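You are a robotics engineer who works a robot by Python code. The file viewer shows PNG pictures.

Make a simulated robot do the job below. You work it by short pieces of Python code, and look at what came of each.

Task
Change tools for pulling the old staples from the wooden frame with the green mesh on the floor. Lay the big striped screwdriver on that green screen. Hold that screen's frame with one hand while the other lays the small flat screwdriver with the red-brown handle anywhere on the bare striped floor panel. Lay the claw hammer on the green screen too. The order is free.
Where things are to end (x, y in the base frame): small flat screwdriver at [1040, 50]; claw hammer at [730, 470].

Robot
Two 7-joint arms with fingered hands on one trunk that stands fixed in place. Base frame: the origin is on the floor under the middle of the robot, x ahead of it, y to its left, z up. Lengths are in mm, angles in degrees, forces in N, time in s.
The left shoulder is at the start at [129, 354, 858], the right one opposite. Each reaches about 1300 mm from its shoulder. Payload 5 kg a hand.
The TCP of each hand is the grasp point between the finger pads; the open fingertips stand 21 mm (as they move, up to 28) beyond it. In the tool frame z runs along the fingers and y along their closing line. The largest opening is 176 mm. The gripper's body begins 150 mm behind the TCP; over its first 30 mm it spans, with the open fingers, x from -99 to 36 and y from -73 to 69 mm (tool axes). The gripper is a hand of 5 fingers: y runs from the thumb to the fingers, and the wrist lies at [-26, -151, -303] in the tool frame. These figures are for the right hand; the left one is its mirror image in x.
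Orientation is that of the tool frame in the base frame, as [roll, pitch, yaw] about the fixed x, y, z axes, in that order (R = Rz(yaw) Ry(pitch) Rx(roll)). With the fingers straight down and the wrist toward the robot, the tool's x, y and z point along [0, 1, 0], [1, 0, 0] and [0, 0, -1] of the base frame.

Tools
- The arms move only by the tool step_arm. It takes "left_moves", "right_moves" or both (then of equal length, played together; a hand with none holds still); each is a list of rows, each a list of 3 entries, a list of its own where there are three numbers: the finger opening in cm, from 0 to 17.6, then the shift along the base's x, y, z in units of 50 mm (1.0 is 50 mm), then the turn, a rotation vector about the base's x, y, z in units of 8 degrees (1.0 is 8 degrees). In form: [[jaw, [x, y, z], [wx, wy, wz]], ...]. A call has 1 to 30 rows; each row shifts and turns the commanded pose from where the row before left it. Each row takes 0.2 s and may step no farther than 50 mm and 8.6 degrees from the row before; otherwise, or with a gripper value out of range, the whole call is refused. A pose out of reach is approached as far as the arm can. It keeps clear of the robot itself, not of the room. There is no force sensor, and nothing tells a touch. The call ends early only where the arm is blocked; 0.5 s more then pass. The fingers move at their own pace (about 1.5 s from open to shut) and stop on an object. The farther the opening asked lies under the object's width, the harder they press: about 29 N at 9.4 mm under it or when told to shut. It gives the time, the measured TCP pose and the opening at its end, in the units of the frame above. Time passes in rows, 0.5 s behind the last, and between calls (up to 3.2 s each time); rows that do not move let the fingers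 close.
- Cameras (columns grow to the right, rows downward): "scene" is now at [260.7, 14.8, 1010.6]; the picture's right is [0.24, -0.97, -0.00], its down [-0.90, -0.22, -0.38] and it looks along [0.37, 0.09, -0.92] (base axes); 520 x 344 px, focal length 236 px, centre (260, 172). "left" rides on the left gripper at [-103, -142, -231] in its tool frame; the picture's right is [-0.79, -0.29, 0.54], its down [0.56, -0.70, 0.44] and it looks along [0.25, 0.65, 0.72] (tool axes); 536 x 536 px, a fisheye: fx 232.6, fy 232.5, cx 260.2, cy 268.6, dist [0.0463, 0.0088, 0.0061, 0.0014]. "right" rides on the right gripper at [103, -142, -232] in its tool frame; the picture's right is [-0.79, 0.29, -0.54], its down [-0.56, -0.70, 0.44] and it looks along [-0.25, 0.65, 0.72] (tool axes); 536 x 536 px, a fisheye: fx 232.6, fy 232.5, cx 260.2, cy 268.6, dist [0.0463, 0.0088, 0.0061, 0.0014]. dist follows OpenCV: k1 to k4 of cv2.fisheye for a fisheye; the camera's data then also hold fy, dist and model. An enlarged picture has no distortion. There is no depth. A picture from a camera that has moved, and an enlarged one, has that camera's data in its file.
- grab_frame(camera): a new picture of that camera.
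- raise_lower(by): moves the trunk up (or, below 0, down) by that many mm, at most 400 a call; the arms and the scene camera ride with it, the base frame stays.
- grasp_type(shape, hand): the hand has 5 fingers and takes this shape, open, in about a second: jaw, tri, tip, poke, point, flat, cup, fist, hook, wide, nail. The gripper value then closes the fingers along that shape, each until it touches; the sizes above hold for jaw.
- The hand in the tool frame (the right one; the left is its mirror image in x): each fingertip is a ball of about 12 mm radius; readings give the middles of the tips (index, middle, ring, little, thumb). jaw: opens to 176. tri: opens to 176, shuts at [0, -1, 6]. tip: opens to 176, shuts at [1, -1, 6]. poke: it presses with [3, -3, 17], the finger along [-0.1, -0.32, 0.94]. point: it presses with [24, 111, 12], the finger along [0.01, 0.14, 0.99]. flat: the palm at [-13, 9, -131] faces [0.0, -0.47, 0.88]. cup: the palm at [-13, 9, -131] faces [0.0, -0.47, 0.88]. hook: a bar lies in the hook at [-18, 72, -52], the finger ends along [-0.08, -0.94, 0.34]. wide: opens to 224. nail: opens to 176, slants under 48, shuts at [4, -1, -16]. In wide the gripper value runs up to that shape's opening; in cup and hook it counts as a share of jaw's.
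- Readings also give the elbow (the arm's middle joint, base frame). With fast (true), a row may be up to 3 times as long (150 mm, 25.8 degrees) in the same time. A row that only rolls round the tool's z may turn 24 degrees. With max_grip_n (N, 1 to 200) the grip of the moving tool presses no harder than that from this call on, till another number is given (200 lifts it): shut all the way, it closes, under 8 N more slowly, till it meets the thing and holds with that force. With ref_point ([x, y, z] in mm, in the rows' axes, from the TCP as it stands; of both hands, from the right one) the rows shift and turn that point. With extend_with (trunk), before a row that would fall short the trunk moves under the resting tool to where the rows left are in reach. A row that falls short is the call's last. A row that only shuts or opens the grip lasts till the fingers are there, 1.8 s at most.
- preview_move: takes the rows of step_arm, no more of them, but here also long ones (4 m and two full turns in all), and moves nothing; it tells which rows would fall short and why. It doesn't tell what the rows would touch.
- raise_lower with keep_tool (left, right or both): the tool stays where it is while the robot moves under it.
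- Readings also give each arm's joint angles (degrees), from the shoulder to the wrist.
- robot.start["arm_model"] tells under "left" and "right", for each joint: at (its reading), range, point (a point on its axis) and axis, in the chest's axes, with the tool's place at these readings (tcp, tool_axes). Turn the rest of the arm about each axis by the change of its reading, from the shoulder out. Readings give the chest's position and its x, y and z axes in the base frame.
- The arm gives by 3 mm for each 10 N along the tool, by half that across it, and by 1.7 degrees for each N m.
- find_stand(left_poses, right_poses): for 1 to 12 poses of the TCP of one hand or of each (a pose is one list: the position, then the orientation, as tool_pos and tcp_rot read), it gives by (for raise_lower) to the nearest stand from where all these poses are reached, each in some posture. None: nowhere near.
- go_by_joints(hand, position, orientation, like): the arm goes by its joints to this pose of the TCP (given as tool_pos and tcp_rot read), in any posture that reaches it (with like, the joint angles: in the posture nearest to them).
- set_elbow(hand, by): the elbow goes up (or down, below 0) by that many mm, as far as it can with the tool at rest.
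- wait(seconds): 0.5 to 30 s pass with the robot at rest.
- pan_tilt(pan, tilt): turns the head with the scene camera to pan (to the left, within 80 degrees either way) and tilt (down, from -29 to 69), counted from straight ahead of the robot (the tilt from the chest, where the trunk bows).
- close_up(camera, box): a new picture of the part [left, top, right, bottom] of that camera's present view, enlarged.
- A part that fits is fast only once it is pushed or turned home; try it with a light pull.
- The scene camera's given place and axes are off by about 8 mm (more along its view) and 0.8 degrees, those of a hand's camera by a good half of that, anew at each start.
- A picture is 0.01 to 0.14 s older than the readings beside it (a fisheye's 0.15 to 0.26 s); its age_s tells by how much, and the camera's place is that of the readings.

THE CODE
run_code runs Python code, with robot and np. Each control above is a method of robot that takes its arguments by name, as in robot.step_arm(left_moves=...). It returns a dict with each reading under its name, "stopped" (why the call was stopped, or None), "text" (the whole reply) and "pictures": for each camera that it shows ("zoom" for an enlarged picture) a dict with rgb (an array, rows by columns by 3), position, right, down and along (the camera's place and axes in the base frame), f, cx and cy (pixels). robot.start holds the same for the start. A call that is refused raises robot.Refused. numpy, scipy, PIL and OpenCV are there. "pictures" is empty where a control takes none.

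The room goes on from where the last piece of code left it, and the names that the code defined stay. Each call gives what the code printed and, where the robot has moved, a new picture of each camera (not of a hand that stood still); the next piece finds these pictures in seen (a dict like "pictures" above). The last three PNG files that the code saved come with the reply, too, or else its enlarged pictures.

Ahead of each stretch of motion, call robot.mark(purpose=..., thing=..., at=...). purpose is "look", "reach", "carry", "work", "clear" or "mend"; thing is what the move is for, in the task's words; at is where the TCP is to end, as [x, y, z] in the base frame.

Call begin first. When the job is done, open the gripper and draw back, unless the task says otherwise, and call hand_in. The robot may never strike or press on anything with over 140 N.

Request:
begin()

```text
The code runs in /workdir/runs/start0.
clock: 0.0
left_tool_pos: [572.3, 565.0, 199.3]
left_tcp_rot: [-180.0, 0.0, 89.9]
left_finger_gap: 175.3
left_shape: jaw
left_fingertips: [[-11.1, 99.5, 5.5], [19.0, 100.0, 6.1], [47.2, 101.1, 0.5], [74.7, 98.5, -31.9], [-0.5, -100.5, 5.0]]
left_joint angles: [-6.6, 43.4, 10.0, 124.9, 28.9, -54.0, 21.0]
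left_elbow: [-33.0, 701.4, 536.6]
right_tool_pos: [932.0, -4.9, 216.1]
right_tcp_rot: [180.0, 0.0, 89.9]
right_finger_gap: 175.7
right_shape: jaw
right_fingertips: [[11.2, 100.7, 6.3], [-18.4, 99.8, 6.6], [-48.6, 100.8, -0.4], [-74.6, 97.9, -32.0], [0.2, -101.4, 3.2]]
right_joint angles: [65.4, 5.1, -52.6, 78.0, 4.5, -74.9, 51.5]
right_elbow: [465.4, -368.6, 485.3]
trunk travel left (down, up): [-25.0, 776.0]
chest position: [124.7, -0.3, 865.6]
chest axes: [[0.8923, -0.0004, -0.4515], [0.0004, 1.0, -0.0001], [0.4515, -0.0001, 0.8923]]
head pan, tilt: [13.7, 66.8]
at 0 s; pictures: scene, right, left
```

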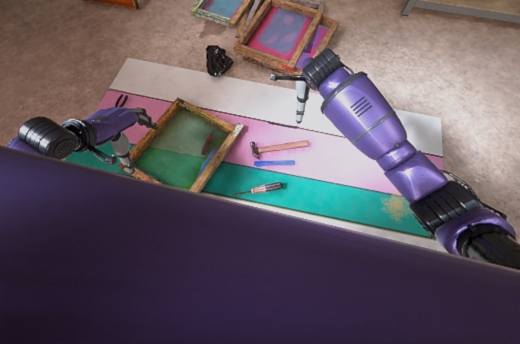

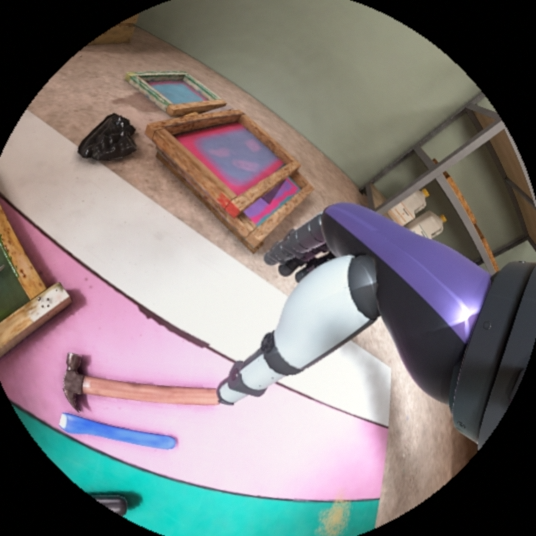

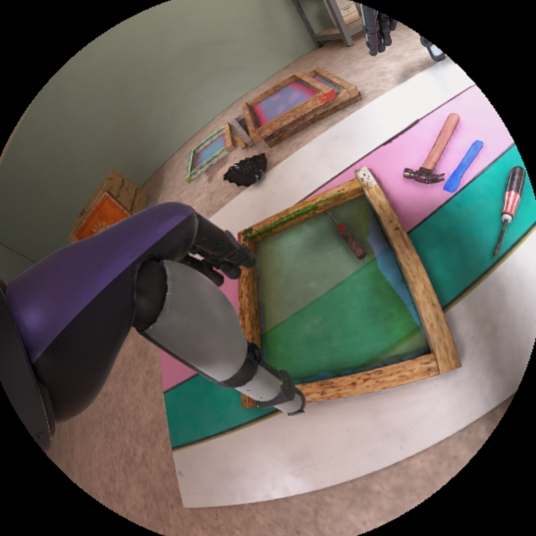

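```python
import json
print(robot.start.keys())
for k,v in robot.start['pictures'].items():
    print(k,{a:(b if a!='rgb' else b.shape) for a,b in v.items()})
print(robot.start['arm_model'])
print(robot.start['text'])
r=robot.close_up(camera='scene',box=[110,80,310,215])
print(r['text'])
r=robot.close_up(camera='left',box=[220,140,470,420])
r=robot.close_up(camera='left',box=[380,90,536,280])
```

```text
dict_keys(['stopped', 'text', 'clock', 'left_tool_pos', 'left_tcp_rot', 'left_finger_gap', 'left_shape', 'left_fingertips', 'left_joint angles', 'left_elbow', 'right_tool_pos', 'right_tcp_rot', 'right_finger_gap', 'right_shape', 'right_fingertips', 'right_joint angles', 'right_elbow', 'trunk travel left (down, up)', 'chest position', 'chest axes', 'head pan, tilt', 'pictures', 'arm_model'])
scene {'position': array([ 260.7,   14.8, 1010.6]), 'right': array([ 0.2356, -0.9719, -0.0033]), 'down': array([-0.8991, -0.2166, -0.3803]), 'along': array([ 0.3689,  0.0926, -0.9249]), 'f': 236.1, 'cx': 260.0, 'cy': 172.0, 'age_s': 0.074, 'rgb': (344, 520, 3)}
right {'position': array([789.9,  99.8, 447.9]), 'right': array([ 0.2863, -0.7926,  0.5384]), 'down': array([-0.7034, -0.5554, -0.4437]), 'along': array([ 0.6506, -0.2517, -0.7164]), 'f': 232.6, 'cx': 260.2, 'cy': 268.6, 'fy': 232.5, 'dist': array([0.0463, 0.0088, 0.0061, 0.0014]), 'model': 'fisheye', 'age_s': 0.21, 'rgb': (536, 536, 3)}
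left {'position': array([431.8, 462.7, 431.3]), 'right': array([-0.289 , -0.7897, -0.5412]), 'down': array([-0.7014,  0.5595, -0.4417]), 'along': array([ 0.6516,  0.252 , -0.7156]), 'f': 232.6, 'cx': 260.2, 'cy': 268.6, 'fy': 232.5, 'dist': array([0.0463, 0.0088, 0.0061, 0.0014]), 'model': 'fisheye', 'age_s': 0.217, 'rgb': (536, 536, 3)}
{'left': {'at': [-6.57, 43.38, 9.97, 124.9, 28.86, -53.98, 20.95], 'range': [[-66.0, 170.0], [-23.0, 147.0], [-147.0, 147.0], [2.0, 144.0], [-164.0, 164.0], [-115.0, 115.0], [-172.0, 172.0]], 'point': [[8.0, 268.3, -3.6], [8.0, 354.0, -3.6], [-2.9, 456.9, -111.9], [8.1, 701.5, -363.9], [152.9, 682.2, -321.8], [420.8, 591.4, -187.1], [470.5, 591.4, -210.7]], 'axis': [[0.0, -1.0, -0.0001], [0.995, 0.0001, -0.1], [0.0727, -0.6869, 0.7231], [0.1046, -0.7158, -0.6904], [-0.8551, 0.2898, -0.43], [-0.1535, -0.9336, -0.3239], [-0.9034, -0.0002, 0.4288]], 'slides': [False, False, False, False, False, False, False], 'tcp': [694.6, 565.2, -385.5], 'tool_axes': [[0.0002, 1.0, 0.0009], [0.8861, -0.0006, 0.4634], [0.4634, 0.0007, -0.8861]]}, 'right': {'at': [65.39, 5.08, -52.63, 77.97, 4.49, -74.94, 51.55], 'range': [[-66.0, 170.0], [-23.0, 147.0], [-147.0, 147.0], [2.0, 144.0], [-164.0, 164.0], [-115.0, 115.0], [-172.0, 172.0]], 'point': [[8.0, -268.5, -3.6], [8.0, -354.2, -3.7], [144.5, -367.5, -63.8], [474.4, -369.3, -184.8], [577.4, -267.1, -139.7], [731.7, -30.3, -4.4], [781.4, -30.3, -28.0]], 'axis': [[0.0, -1.0, -0.0001], [-0.4033, 0.0001, -0.9151], [0.9115, -0.0885, -0.4018], [0.2714, -0.6046, 0.7489], [0.4924, 0.7557, 0.4317], [0.3353, -0.6225, 0.7072], [0.9035, -0.0001, -0.4285]], 'slides': [False, False, False, False, False, False, False], 'tcp': [1005.6, -4.0, -202.6], 'tool_axes': [[0.0004, 1.0, 0.0006], [0.886, -0.0007, 0.4637], [0.4637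, 0.0004, -0.886]]}}
clock: 0.0
left_tool_pos: [572.3, 565.0, 199.3]
left_tcp_rot: [-180.0, 0.0, 89.9]
left_finger_gap: 175.3
left_shape: jaw
left_fingertips: [[-11.1, 99.5, 5.5], [19.0, 100.0, 6.1], [47.2, 101.1, 0.5], [74.7, 98.5, -31.9], [-0.5, -100.5, 5.0]]
left_joint angles: [-6.6, 43.4, 10.0, 124.9, 28.9, -54.0, 21.0]
left_elbow: [-33.0, 701.4, 536.6]
right_tool_pos: [932.0, -4.9, 216.1]
right_tcp_rot: [180.0, 0.0, 89.9]
right_finger_gap: 175.7
right_shape: jaw
right_fingertips: [[11.2, 100.7, 6.3], [-18.4, 99.8, 6.6], [-48.6, 100.8, -0.4], [-74.6, 97.9, -32.0], [0.2, -101.4, 3.2]]
right_joint angles: [65.4, 5.1, -52.6, 78.0, 4.5, -74.9, 51.5]
right_elbow: [465.4, -368.6, 485.3]
trunk travel left (down, up): [-25.0, 776.0]
chest position: [124.7, -0.3, 865.6]
chest axes: [[0.8923, -0.0004, -0.4515], [0.0004, 1.0, -0.0001], [0.4515, -0.0001, 0.8923]]
head pan, tilt: [13.7, 66.8]
2.55 times; it has an f, cx and cy of its own
at 0 s; pictures: 002_zoom.png, 003_zoom.png, 004_zoom.png
```

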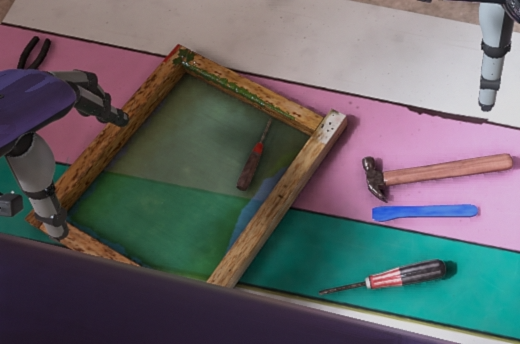

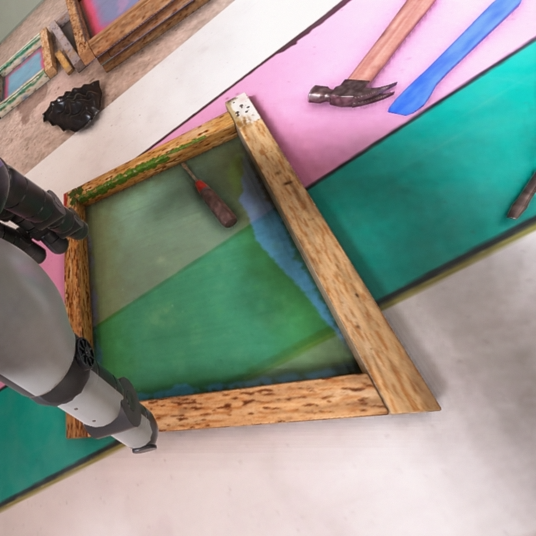

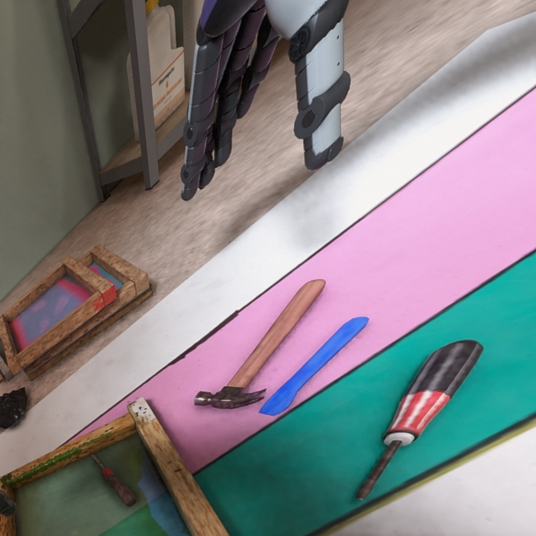

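```python
import cv2
from PIL import Image
from scipy.spatial.transform import Rotation as Rot
def ray(p,u,v):
    if p.get('model')=='fisheye':
        K=np.array([[p['f'],0,p['cx']],[0,p['fy'],p['cy']],[0,0,1.]])
        xd=(u-p['cx'])/p['f']; yd=(v-p['cy'])/p['fy']
        td=np.hypot(xd,yd); t=td
        k=p['dist']
        for _ in range(30):
            t=td/(1+k[0]*t**2+k[1]*t**4+k[2]*t**6+k[3]*t**8)
        s=np.sin(t)/max(td,1e-9)
        d=np.array([xd*s,yd*s,np.cos(t)])
    else:
        d=np.array([(u-p['cx'])/p['f'],(v-p['cy'])/p.get('fy',p['f']),1.])
    w=d[0]*np.array(p['right'])+d[1]*np.array(p['down'])+d[2]*np.array(p['along'])
    return np.array(p['position'],float),w/np.linalg.norm(w)
def onz(p,u,v,z):
    o,d=ray(p,u,v); return o+d*(z-o[2])/d[2]
def proj(p,X):
    X=np.atleast_2d(np.array(X,float))-p['position']
    c=np.stack([X@p['right'],X@p['down'],X@p['along']],1)
    if p.get('model')=='fisheye':
        r=np.hypot(c[:,0],c[:,1]); t=np.arctan2(r,c[:,2]); k=p['dist']
        td=t*(1+k[0]*t**2+k[1]*t**4+k[2]*t**6+k[3]*t**8)
        return np.stack([p['cx']+p['f']*td*c[:,0]/r,p['cy']+p['fy']*td*c[:,1]/r],1)
    return np.stack([p['cx']+p['f']*c[:,0]/c[:,2],p['cy']+p.get('fy',p['f'])*c[:,1]/c[:,2]],1)
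def tri(obs):
    A=np.zeros((3,3));b=np.zeros(3);rs=[]
    for p,u,v in obs:
        o,d=ray(p,u,v);M=np.eye(3)-np.outer(d,d);A+=M;b+=M@o;rs.append((o,d))
    X=np.linalg.solve(A,b)
    return X.round(1),[round(float(np.linalg.norm(np.cross(X-o,d))),1) for o,d in rs]
def zoom(cam,box,name=None,scale=2):
    r=robot.close_up(camera=cam,box=box);p=r['pictures']['zoom']
    if name:
        im=Image.fromarray(p['rgb']); im=im.resize((im.width*scale,im.height*scale),Image.BICUBIC); im.save(name)
    return p
S0=robot.start['pictures']
zs1=zoom('scene',[170,110,260,170],'a.png')
zl1=zoom('left',[305,175,405,275],'b.png')
zs2=zoom('scene',[225,130,320,200],'c.png')
print({a:b for a,b in zs1.items() if a!='rgb'})
```

```text
{'position': array([ 260.7,   14.8, 1010.6]), 'right': array([ 0.2356, -0.9719, -0.0033]), 'down': array([-0.8991, -0.2166, -0.3803]), 'along': array([ 0.3689,  0.0926, -0.9249]), 'f': 1353.4, 'cx': 518.0, 'cy': 355.5, 'age_s': 0.074}
at 0 s; pictures: a.png, b.png, c.png
```

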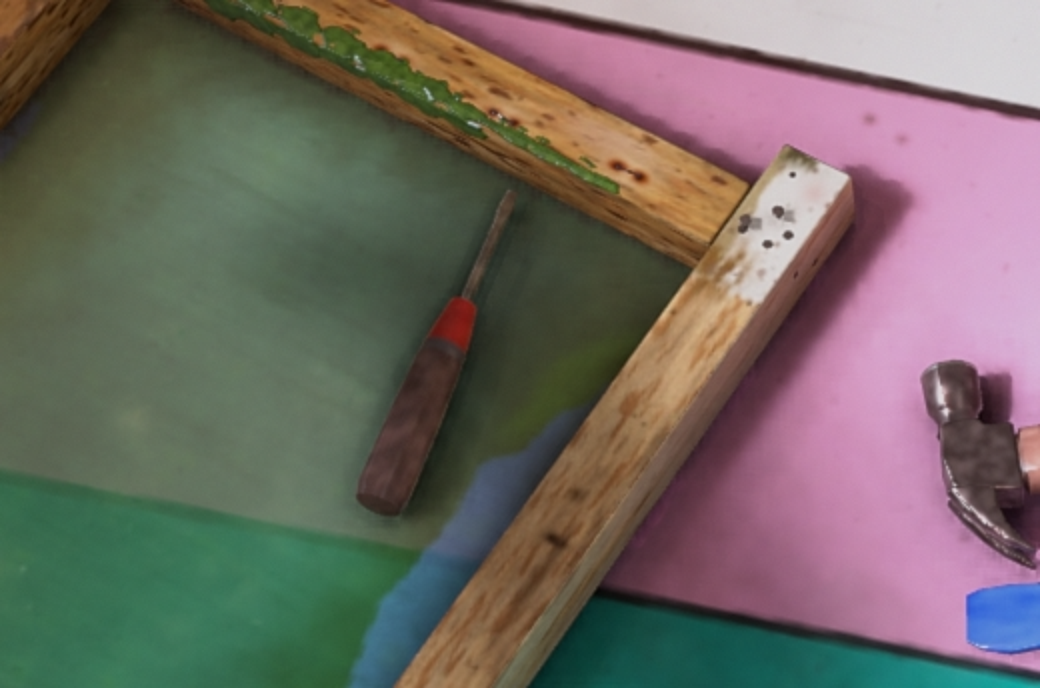

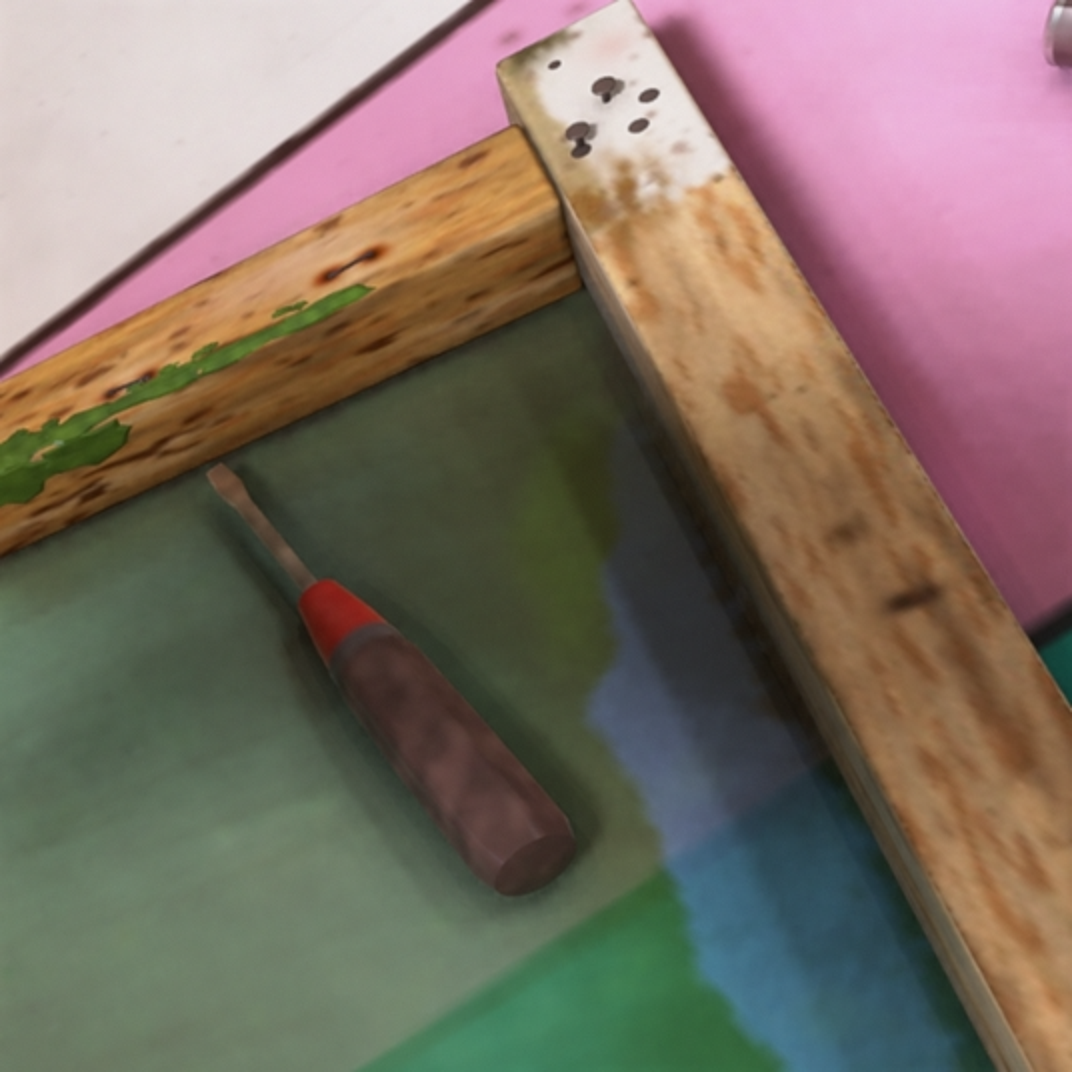

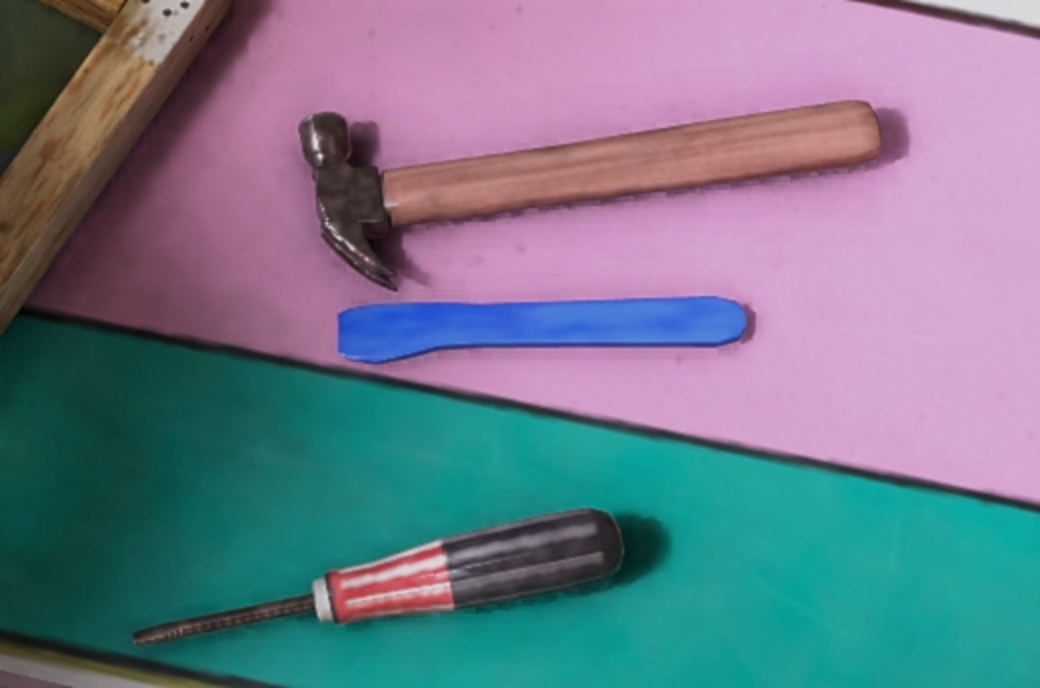

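```python
zr1=zoom('right',[20,320,250,536],'a.png')
zl2=zoom('left',[390,100,536,270],'b.png')
zr2=zoom('right',[0,190,130,380],'c.png')
```

```text
at 0 s; pictures: a.png, b.png, c.png
```

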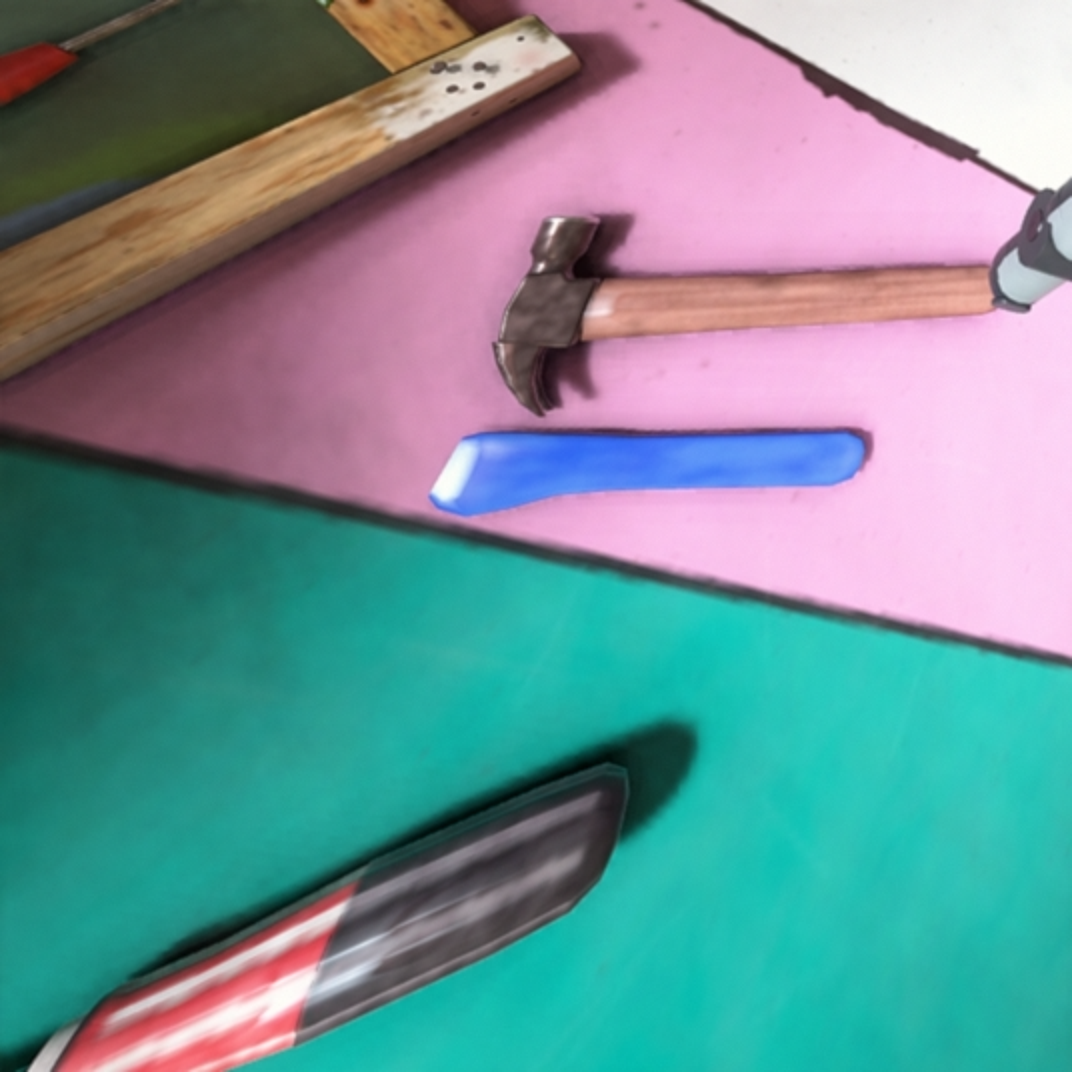

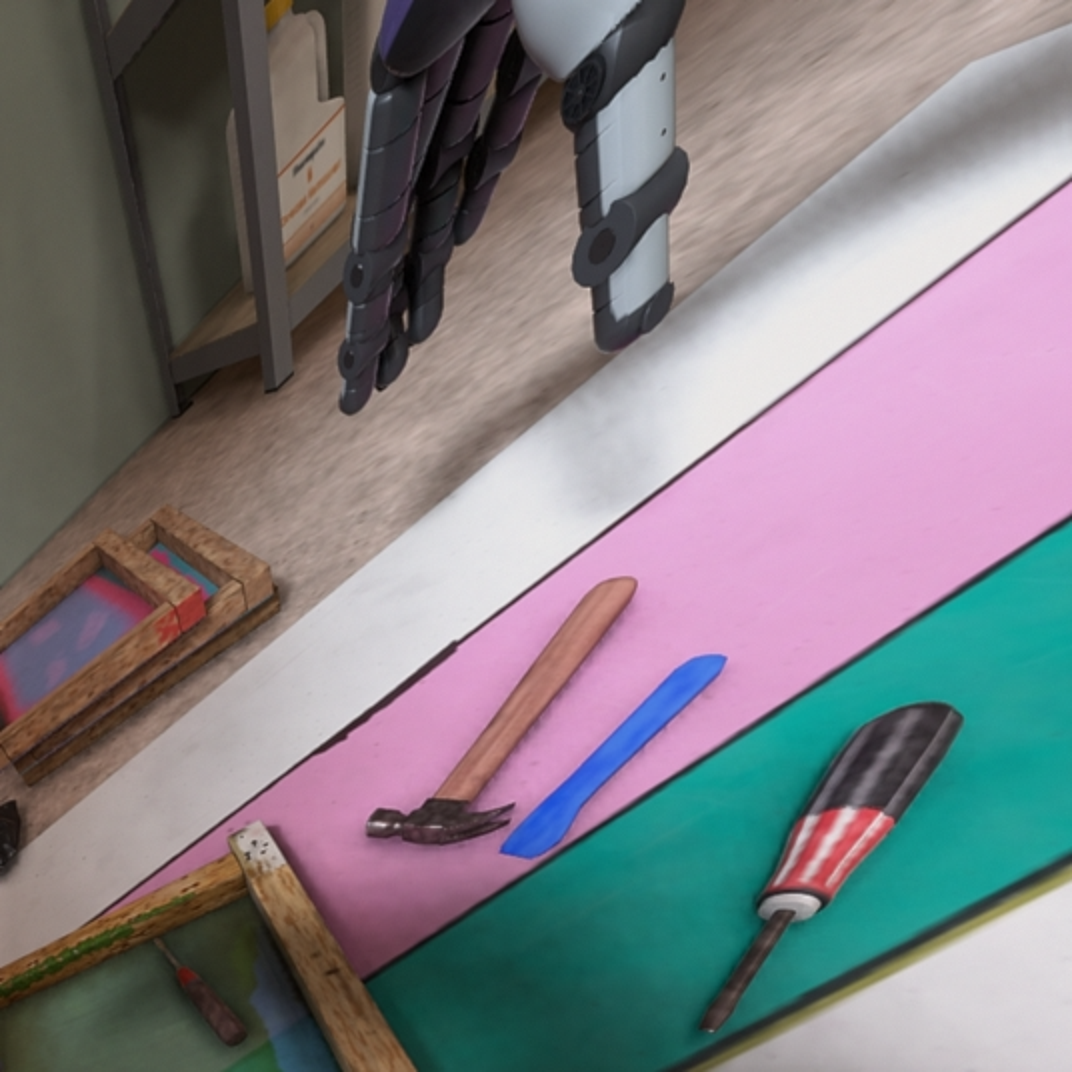

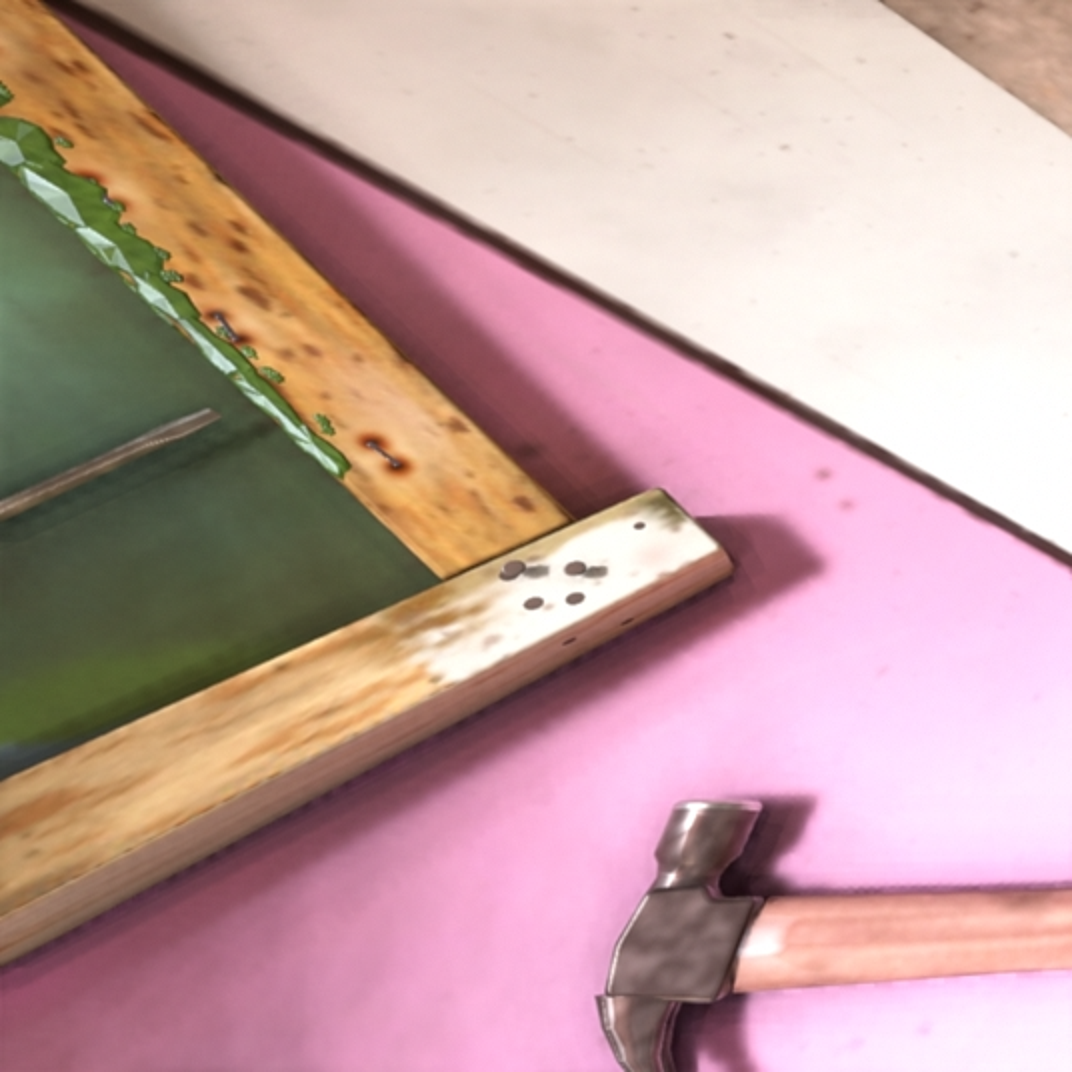

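```python
def T(*o): return tri([(p,u/2,v/2) for p,u,v in o])
print('small dot',T((zs1,793,175),(zl1,554,65),(zr2,640,526)),T((zl1,554,65),(zr2,640,526)))
print('nail',T((zs1,788,235),(zl1,649,95),(zr2,575,599)),T((zl1,649,95),(zr2,575,599)))
print('nail',T((zs1,768,244),(zl1,639,125),(zr2,533,603)),T((zl1,639,125),(zr2,533,603)))
print('staple',T((zs1,627,170),(zl1,352,265),(zr2,384,453)),T((zl1,352,265),(zr2,384,453)))
print('small tip',T((zs1,511,191),(zl1,215,468),(zr2,214,412)),T((zl1,215,468),(zr2,214,412)))
print('small collar',T((zs1,463,300),(zl1,314,587),(zr1,68,50)),T((zl1,314,587),(zr1,68,50)))
print('small butt',T((zs1,381,504),(zl1,535,865)))
print('corner',T((zs1,786,145),(zl1,497,66),(zr2,661,489)),T((zl1,497,66),(zr2,661,489)))
print('corner2',T((zs1,850,176),(zr2,733,564)))
print('big tip',T((zs2,134,639),(zl2,707,1029)))
print('big collar',T((zs2,316,600),(zl2,785,912)))
print('big mid',T((zs2,447,575),(zl2,845,806),(zr1,325,950)))
print('claw tip',T((zs2,396,290),(zl2,514,804),(zr1,543,415)))
print('blue corner',T((zs2,339,313),(zl2,500,852),(zr1,464,437)),T((zl2,500,852),(zr1,464,437)))
print('blue end',T((zs2,747,320),(zl2,722,657),(zr1,864,452)),T((zl2,722,657),(zr1,864,452)))
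print('hammer end',T((zs2,876,130),(zl2,622,580)))
print('hammer neck',T((zs2,386,197),(zl2,455,795),(zr1,592,308)))
print('pink spot',T((zs1,869,119),(zr2,824,473)),T((zs1,901,138),(zr2,846,505)))
print('panel notch',T((zl2,457,641),(zr1,978,152)))
print('inner corner bottom',T((zs1,692,267),(zl1,585,288)))
```

```text
small dot (array([861.2, 268.7,  39.5]), [0.9, 2.1, 1.3]) (array([861.2, 268.4,  39. ]), [1.7, 1.7])
nail (array([832. , 262.6,  39.6]), [1.2, 2.6, 1.5]) (array([831.9, 262.1,  39. ]), [2.0, 2.0])
nail (array([825.9, 269.7,  39.5]), [1.1, 2.8, 1.8]) (array([825.7, 269.3,  39. ]), [2.3, 2.3])
staple (array([847.2, 337.4,  38.8]), [1.4, 2.8, 1.5]) (array([847.1, 336.9,  38.2]), [2.1, 2.1])
small tip (array([840.8, 391.8,  13.2]), [1.3, 2.5, 1.2]) (array([840.5, 391.5,  12.6]), [1.8, 1.8])
small collar (array([783.3, 393.8,  14.4]), [1.9, 2.1, 0.6]) (array([783.2, 393.1,  13.6]), [1.2, 1.2])
small butt (array([682.2, 397.6,  12.3]), [2.9, 2.9])
corner (array([876. , 275.9,  37.6]), [1.1, 2.0, 1.0]) (array([876. , 275.4,  37.1]), [1.4, 1.4])
corner2 (array([865.6, 242.2,  39.1]), [3.8, 3.8])
big tip (array([520.2, 202.6,  17.1]), [3.3, 3.3])
big collar (array([555.5, 127.8,  20.6]), [3.6, 3.6])
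big mid (array([585.4,  74. ,  28. ]), [3.4, 5.9, 7.5])
claw tip (array([719.4, 129.4,  20.8]), [2.9, 3.4, 4.7])
blue corner (array([703.5, 154. ,   4.8]), [1.8, 4.9, 3.3]) (array([702.8, 153.5,   3.3]), [4.1, 4.1])
blue end (array([742.5, -36. ,   8.1]), [3.1, 8.5, 6.0]) (array([741.7, -38.1,   4.7]), [7.1, 7.1])
hammer end (array([848. , -76.8,  27.7]), [1.8, 1.8])
hammer neck (array([761.3, 143.4,  25.4]), [1.6, 5.8, 5.3])
pink spot (array([920.1, 254.2,   3.6]), [0.1, 0.1]) (array([911.6, 236.9,   6.9]), [0.2, 0.2])
panel notch (array([940.8, -19. ,   6.5]), [3.3, 3.3])
inner corner bottom (array([811.8, 300. ,  22.6]), [6.0, 6.0])
at 0 s; pictures: none, as the robot has not moved
```

```python
def ortho(p,z,xr,yr,s=1.0,grid=100):
    xs=np.arange(xr[1],xr[0],-1/s); ys=np.arange(yr[1],yr[0],-1/s)
    Y,X=np.meshgrid(ys,xs)
    P=np.stack([X.ravel(),Y.ravel(),np.full(X.size,z)],1)
    uv=proj(p,P).astype(np.float32)
    im=cv2.remap(p['rgb'],uv[:,0].reshape(X.shape),uv[:,1].reshape(X.shape),cv2.INTER_CUBIC)
    im=np.ascontiguousarray(im)
    if grid:
        for x in range(int(np.ceil(xr[0]/grid))*grid,xr[1]+1,grid):
            r=int(round((xr[1]-x)*s)); cv2.line(im,(0,r),(im.shape[1],r),(255,255,0),1); cv2.putText(im,str(x),(2,r-2),0,0.4,(0,0,255),1)
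        for y in range(int(np.ceil(yr[0]/grid))*grid,yr[1]+1,grid):
            c=int(round((yr[1]-y)*s)); cv2.line(im,(c,0),(c,im.shape[0]),(255,255,0),1); cv2.putText(im,str(y),(c+2,12),0,0.4,(0,0,255),1)
    return im
zsA=zoom('scene',[90,50,340,215])
zlA=zoom('left',[215,140,485,430])
Image.fromarray(ortho(zsA,10,(300,1250),(-300,950),0.9)).save('a.png')
Image.fromarray(ortho(S0['left'],39,(250,1000),(100,950),1.2)).save('b.png')
Image.fromarray(ortho(S0['right'],15,(500,1250),(-300,450),1.3)).save('c.png')
```

```text
at 0 s; pictures: a.png, b.png, c.png
```

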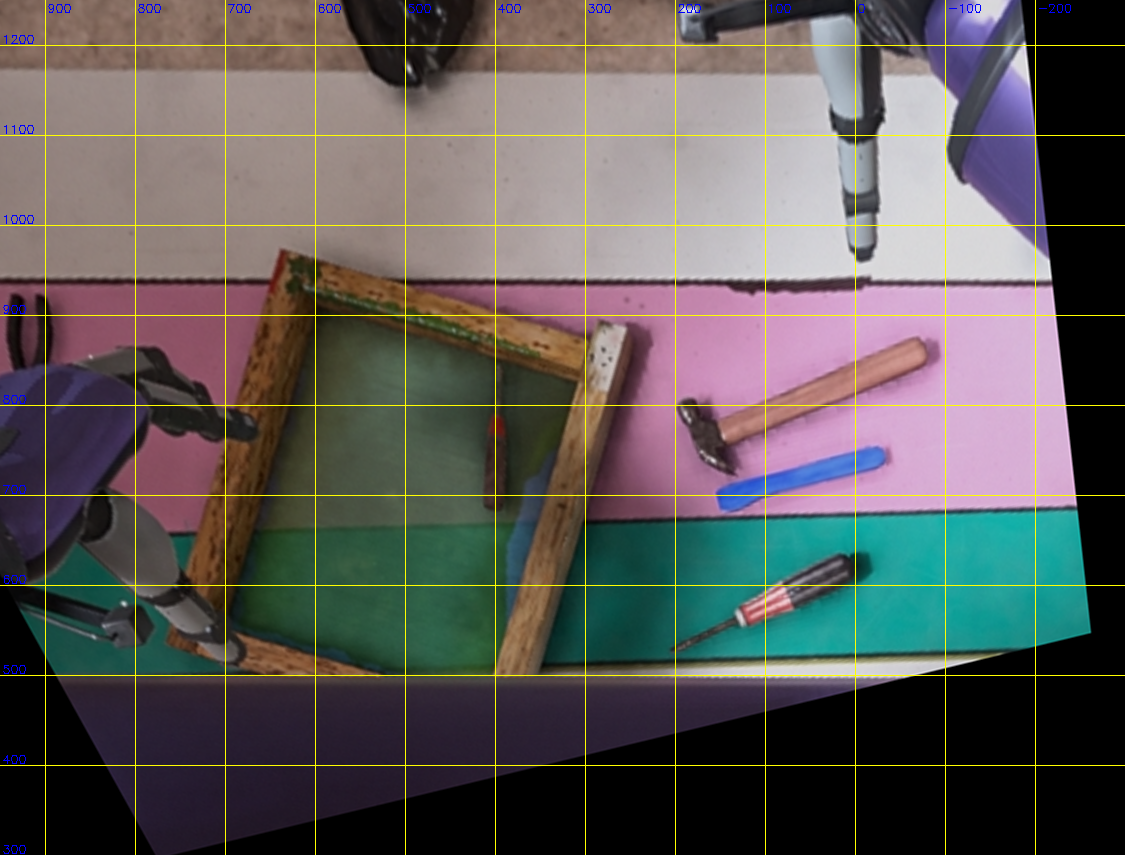

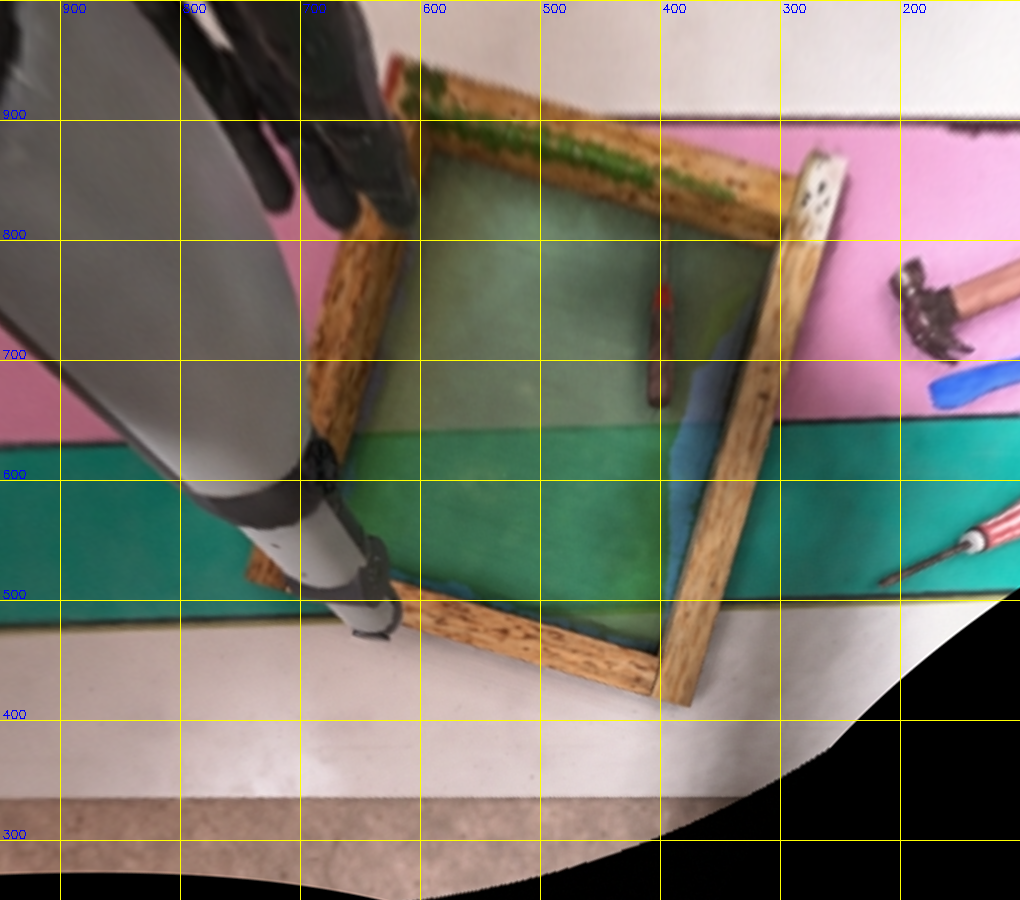

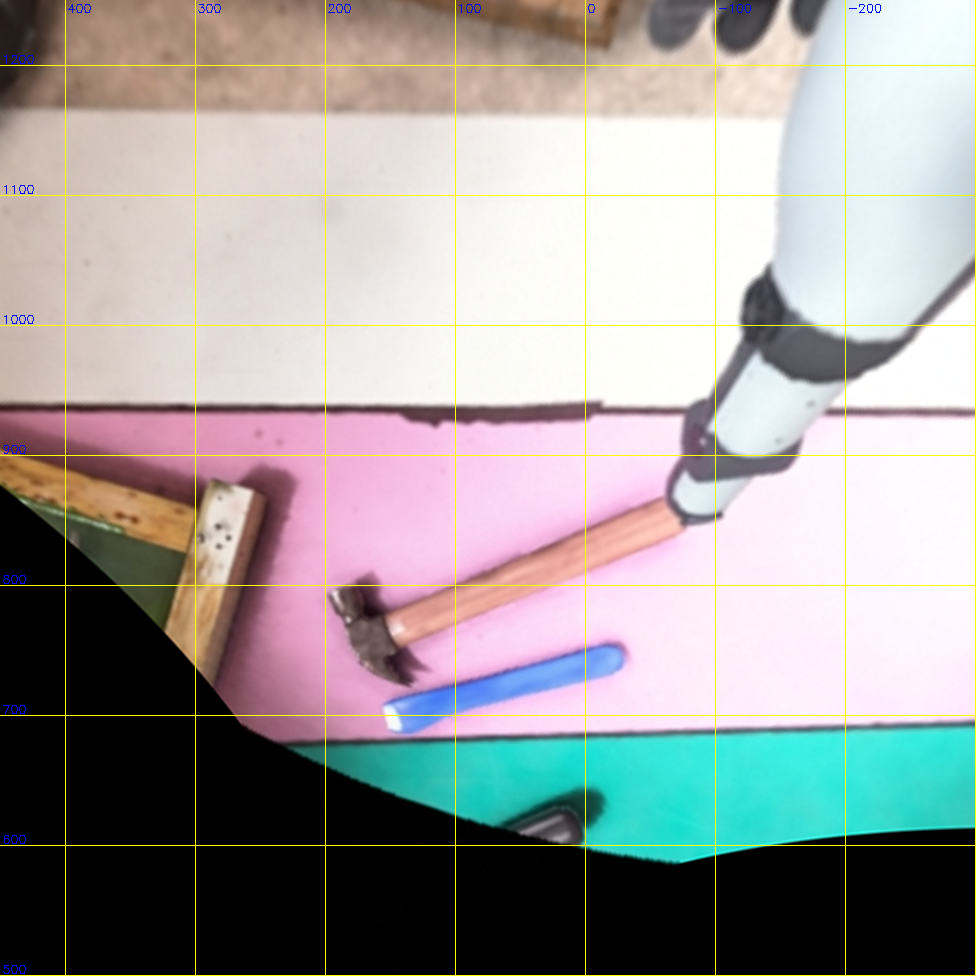

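```python
def Rz(a): return Rot.from_euler('z',a,degrees=True).as_matrix()
R0=np.array([[0,1,0],[1,0,0],[0,0,-1.]]).T
def Rtool(az,lean=0,side=0):
    # az: heading of closing line (thumb->fingers); lean>0: wrist swings down toward thumb side
    return Rz(az)@Rot.from_euler('y',-lean,degrees=True).as_matrix()@Rot.from_euler('x',side,degrees=True).as_matrix()@R0
def rpy(R): return list(Rot.from_matrix(R).as_euler('xyz',degrees=True).round(2))
def pose(p,R): return [float(x) for x in list(p)+rpy(R)]
print(rpy(Rtool(0)))
tests={'L small pick':('left',[720,396,24],Rtool(-90)),
'L small place45':('left',[1012,22,24],Rtool(-45)),
'L small place30':('left',[1020,15,24],Rtool(-30)),
'L small place30 lean10':('left',[1020,15,24],Rtool(-30,10)),
'R small pick':('right',[720,396,24],Rtool(90)),
'R small place':('right',[1020,80,24],Rtool(30)),
'R rail':('right',[520,362,35],Rtool(74)),
'R near rail':('right',[455,460,35],Rtool(-16)),
'L hammer pick':('left',[777,113,24],Rtool(23)),
'L hammer place':('left',[708,521,24],Rtool(23)),
'R hammer place':('right',[708,521,24],Rtool(45)),
'R big pick':('right',[595,55,26],Rtool(26)),
'L big pick':('left',[595,55,26],Rtool(26)),
'R big place':('right',[590,445,26],Rtool(45)),
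'R big place26':('right',[590,445,26],Rtool(26)),
}
for k,(h,p,R) in tests.items():
    try:
        r=robot.find_stand(**{h+'_poses':[pose(p,R)]}); print(k,'->',r['text'])
    except Exception as e: print(k,'ERR',e)
z=zoom('left',[150,470,240,530],'a.png')
z2=zoom('right',[340,330,420,450],'b.png')
```

```text
[np.float64(180.0), np.float64(0.0), np.float64(90.0)]
L small pick -> by: 0.0
L small place45 -> by: None
L small place30 -> by: None
L small place30 lean10 -> by: None
R small pick -> by: None
R small place -> by: None
R rail -> by: 0.0
R near rail -> by: None
L hammer pick -> by: 0.0
L hammer place -> by: 0.0
R hammer place -> by: None
R big pick -> by: 0.0
L big pick -> by: 100.0
R big place -> by: None
R big place26 -> by: None
at 0 s; pictures: scene, a.png, b.png
```

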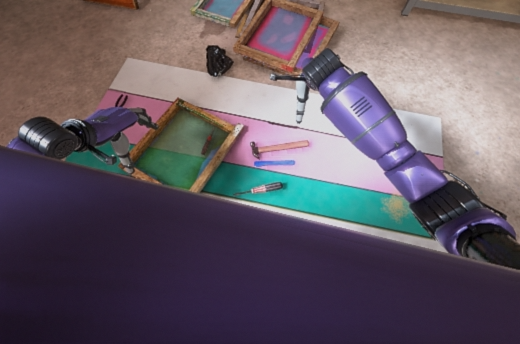

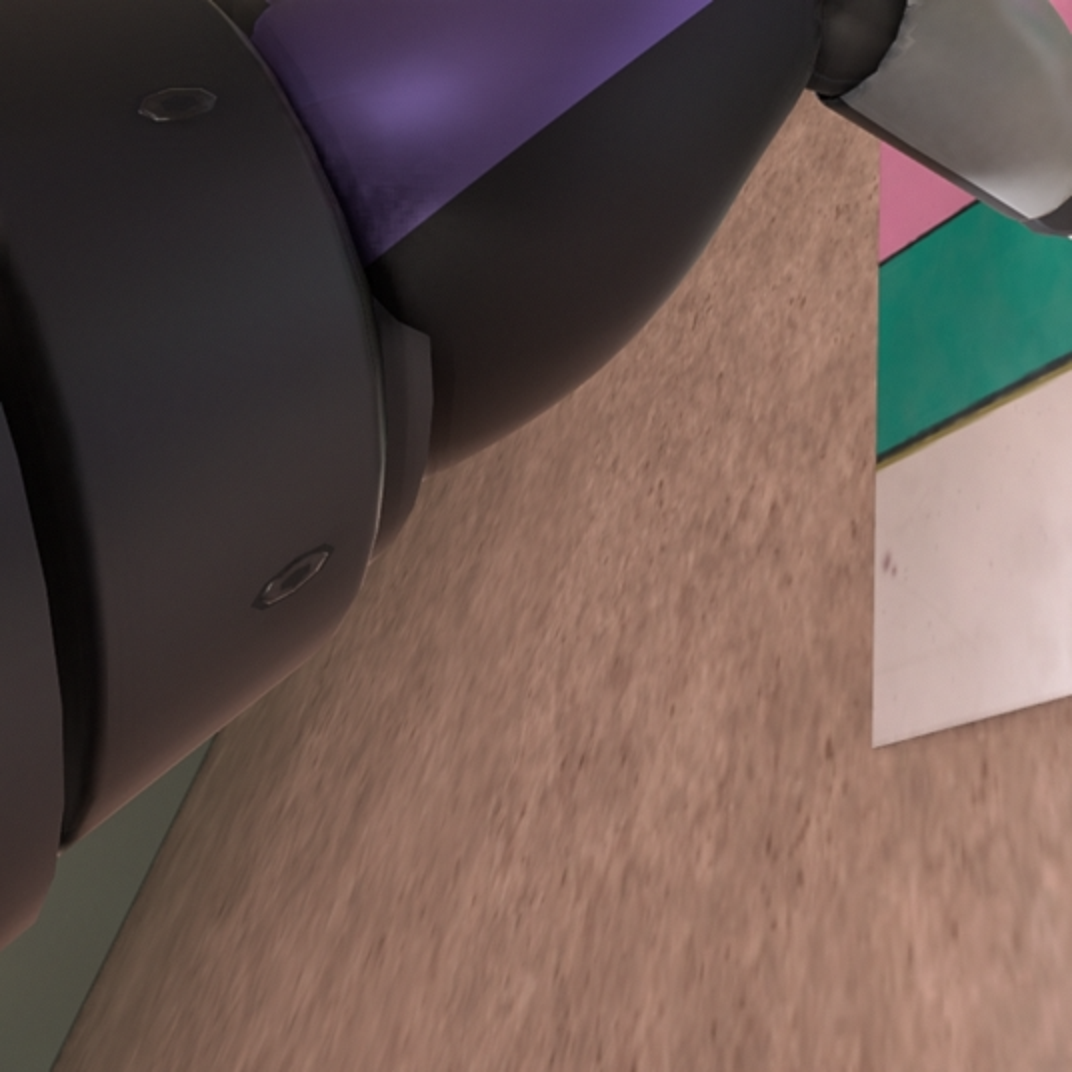

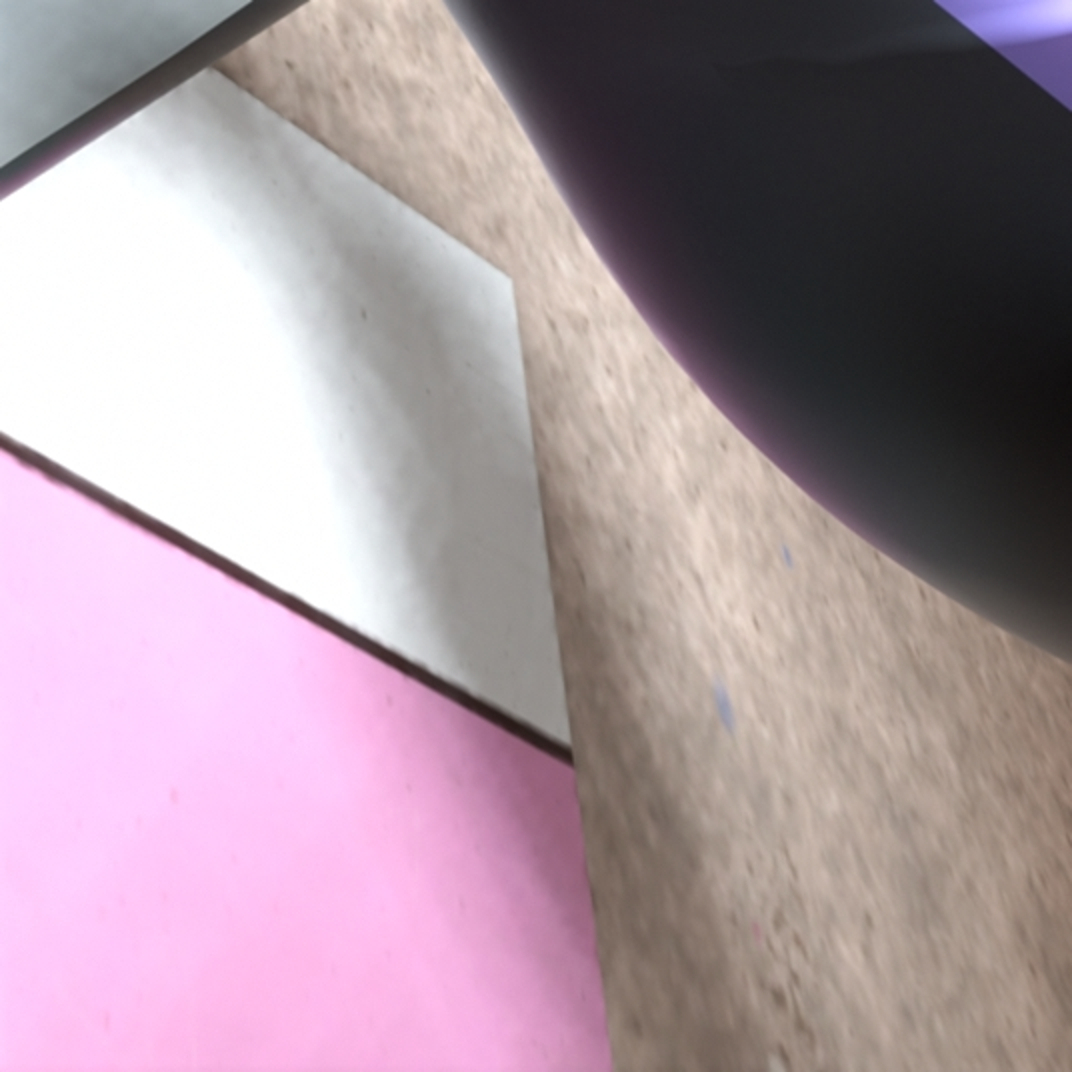

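```python
from scipy.optimize import least_squares
AM=robot.start['arm_model']
state=dict(robot.start)
def chest(st=None):
    st=st or state
    return np.array(st['chest position']),np.array(st['chest axes']).T
def fk(h,q,st=None,pts=False):
    m=AM[h];R=np.eye(3);t=np.zeros(3);P=[]
    for i in range(7):
        a=np.array(m['axis'][i]);a=a/np.linalg.norm(a);p=np.array(m['point'][i])
        P.append(R@p+t)
        Ri=Rot.from_rotvec(a*np.radians(q[i]-m['at'][i])).as_matrix()
        t=t+R@(p-Ri@p);R=R@Ri
    c,C=chest(st)
    tcp=C@(R@np.array(m['tcp'])+t)+c; Rt=C@R@np.array(m['tool_axes']).T
    if pts: return tcp,Rt,np.array([C@p+c for p in P])
    return tcp,Rt
def ik(h,p,R,q0):
    rg=np.array(AM[h]['range']);q0=np.clip(np.array(q0,float),rg[:,0]+1,rg[:,1]-1)
    def f(q):
        t,Rt=fk(h,q);return np.r_[t-p,300*Rot.from_matrix(Rt@R.T).as_rotvec(),0.01*(q-q0)]
    s=least_squares(f,q0,bounds=(rg[:,0],rg[:,1]))
    return s.x,np.linalg.norm(s.fun[:6])
for h in ['left','right']:
    t,R,P=fk(h,state[h+'_joint angles'],pts=True);print(t.round(1),rpy(R),P.round(0))
def cur(h):
    return np.array(state[h+'_tool_pos'],float),Rot.from_euler('xyz',state[h+'_tcp_rot'],degrees=True).as_matrix()
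def longrows(h,wps,gap=8):
    p,R=cur(h);rows=[]
    for p1,R1 in wps:
        p1=np.array(p1,float)
        rows.append([gap,list((p1-p)/50),list(np.degrees(Rot.from_matrix(R1@R.T).as_rotvec())/8)]);p,R=p1,R1
    return rows
for az in [-45,-30,-20]:
  for lean in [0,10,15,20,25]:
    R=Rtool(az,lean); p=np.array([1040,50,24])-35*Rtool(az)[:,0]
    q,e=ik('left',p,R,state['left_joint angles'])
    w=p+R@np.array([26,-151,-303])
    print(az,lean,p.round(0),round(e,1),q.round(0),np.linalg.norm(w-[129,354,858]).round(0),robot.find_stand(left_poses=[pose(p,R)])['text'])
```

```text
[570.4 564.8 207.9] [np.float64(179.27), np.float64(-0.0), np.float64(89.99)] [[130. 268. 859.]
 [130. 354. 859.]
 [ 72. 457. 767.]
 [-32. 701. 537.]
 [116. 682. 510.]
 [416. 591. 509.]
 [450. 591. 465.]]
[930.9  -4.8 231.3] [np.float64(179.17), np.float64(-0.04), np.float64(89.98)] [[ 130. -269.  859.]
 [ 130. -355.  859.]
 [ 225. -368.  743.]
 [ 464. -370.  487.]
 [ 577. -268.  480.]
 [ 776.  -31.  532.]
 [ 809.  -31.  488.]]
-45 0 [1015.   25.   24.] 13.6 [ 78. -12.  -8.   9.  33. -32. -55.] 980.0 by: None
-45 10 [1015.   25.   24.] 0.1 [ 72. -10.   0.  15.  44. -31. -73.] 962.0 by: None
-45 15 [1015.   25.   24.] 0.0 [ 68.  -9.  -0.  21.  52. -32. -79.] 957.0 by: None
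-45 20 [1015.   25.   24.] 0.0 [ 66.  -9.   6.  22.  59. -33. -91.] 956.0 by: None
-45 25 [1015.   25.   24.] 0.0 [  65.  -10.   15.   20.   64.  -35. -105.] 958.0 by: None
-30 0 [1022.   20.   24.] 5.2 [ 77. -13. -10.   9.  17. -25. -27.] 969.0 by: None
-30 10 [1022.   20.   24.] 0.0 [ 65.  -8. -21.  30.  28. -24. -27.] 947.0 by: None
-30 15 [1022.   20.   24.] 0.0 [ 62.  -5. -26.  34.  36. -19. -30.] 940.0 by: None
-30 20 [1022.   20.   24.] 0.0 [ 61.  -2. -37.  35.  49. -11. -31.] 937.0 by: None
-30 25 [1022.   20.   24.] 0.0 [ 64.   3. -58.  35.  23.   0.  16.] 938.0 by: None
-20 0 [1028.   17.   24.] 4.1 [ 77. -14. -17.   9.   6. -24.  -1.] 968.0 by: None
-20 10 [1028.   17.   24.] 0.0 [ 63. -10. -20.  32.   4. -23.   1.] 944.0 by: None
-20 15 [1028.   17.   24.] 0.0 [ 60.  -9. -20.  35.   3. -18.   0.] 937.0 by: None
-20 20 [1028.   17.   24.] 0.0 [ 57.  -9. -19.  37.   3. -12.  -1.] 934.0 by: None
-20 25 [1028.   17.   24.] 0.0 [ 55.  -8. -19.  37.   5.  -5.  -2.] 934.0 by: None
at 0 s; pictures: scene
```

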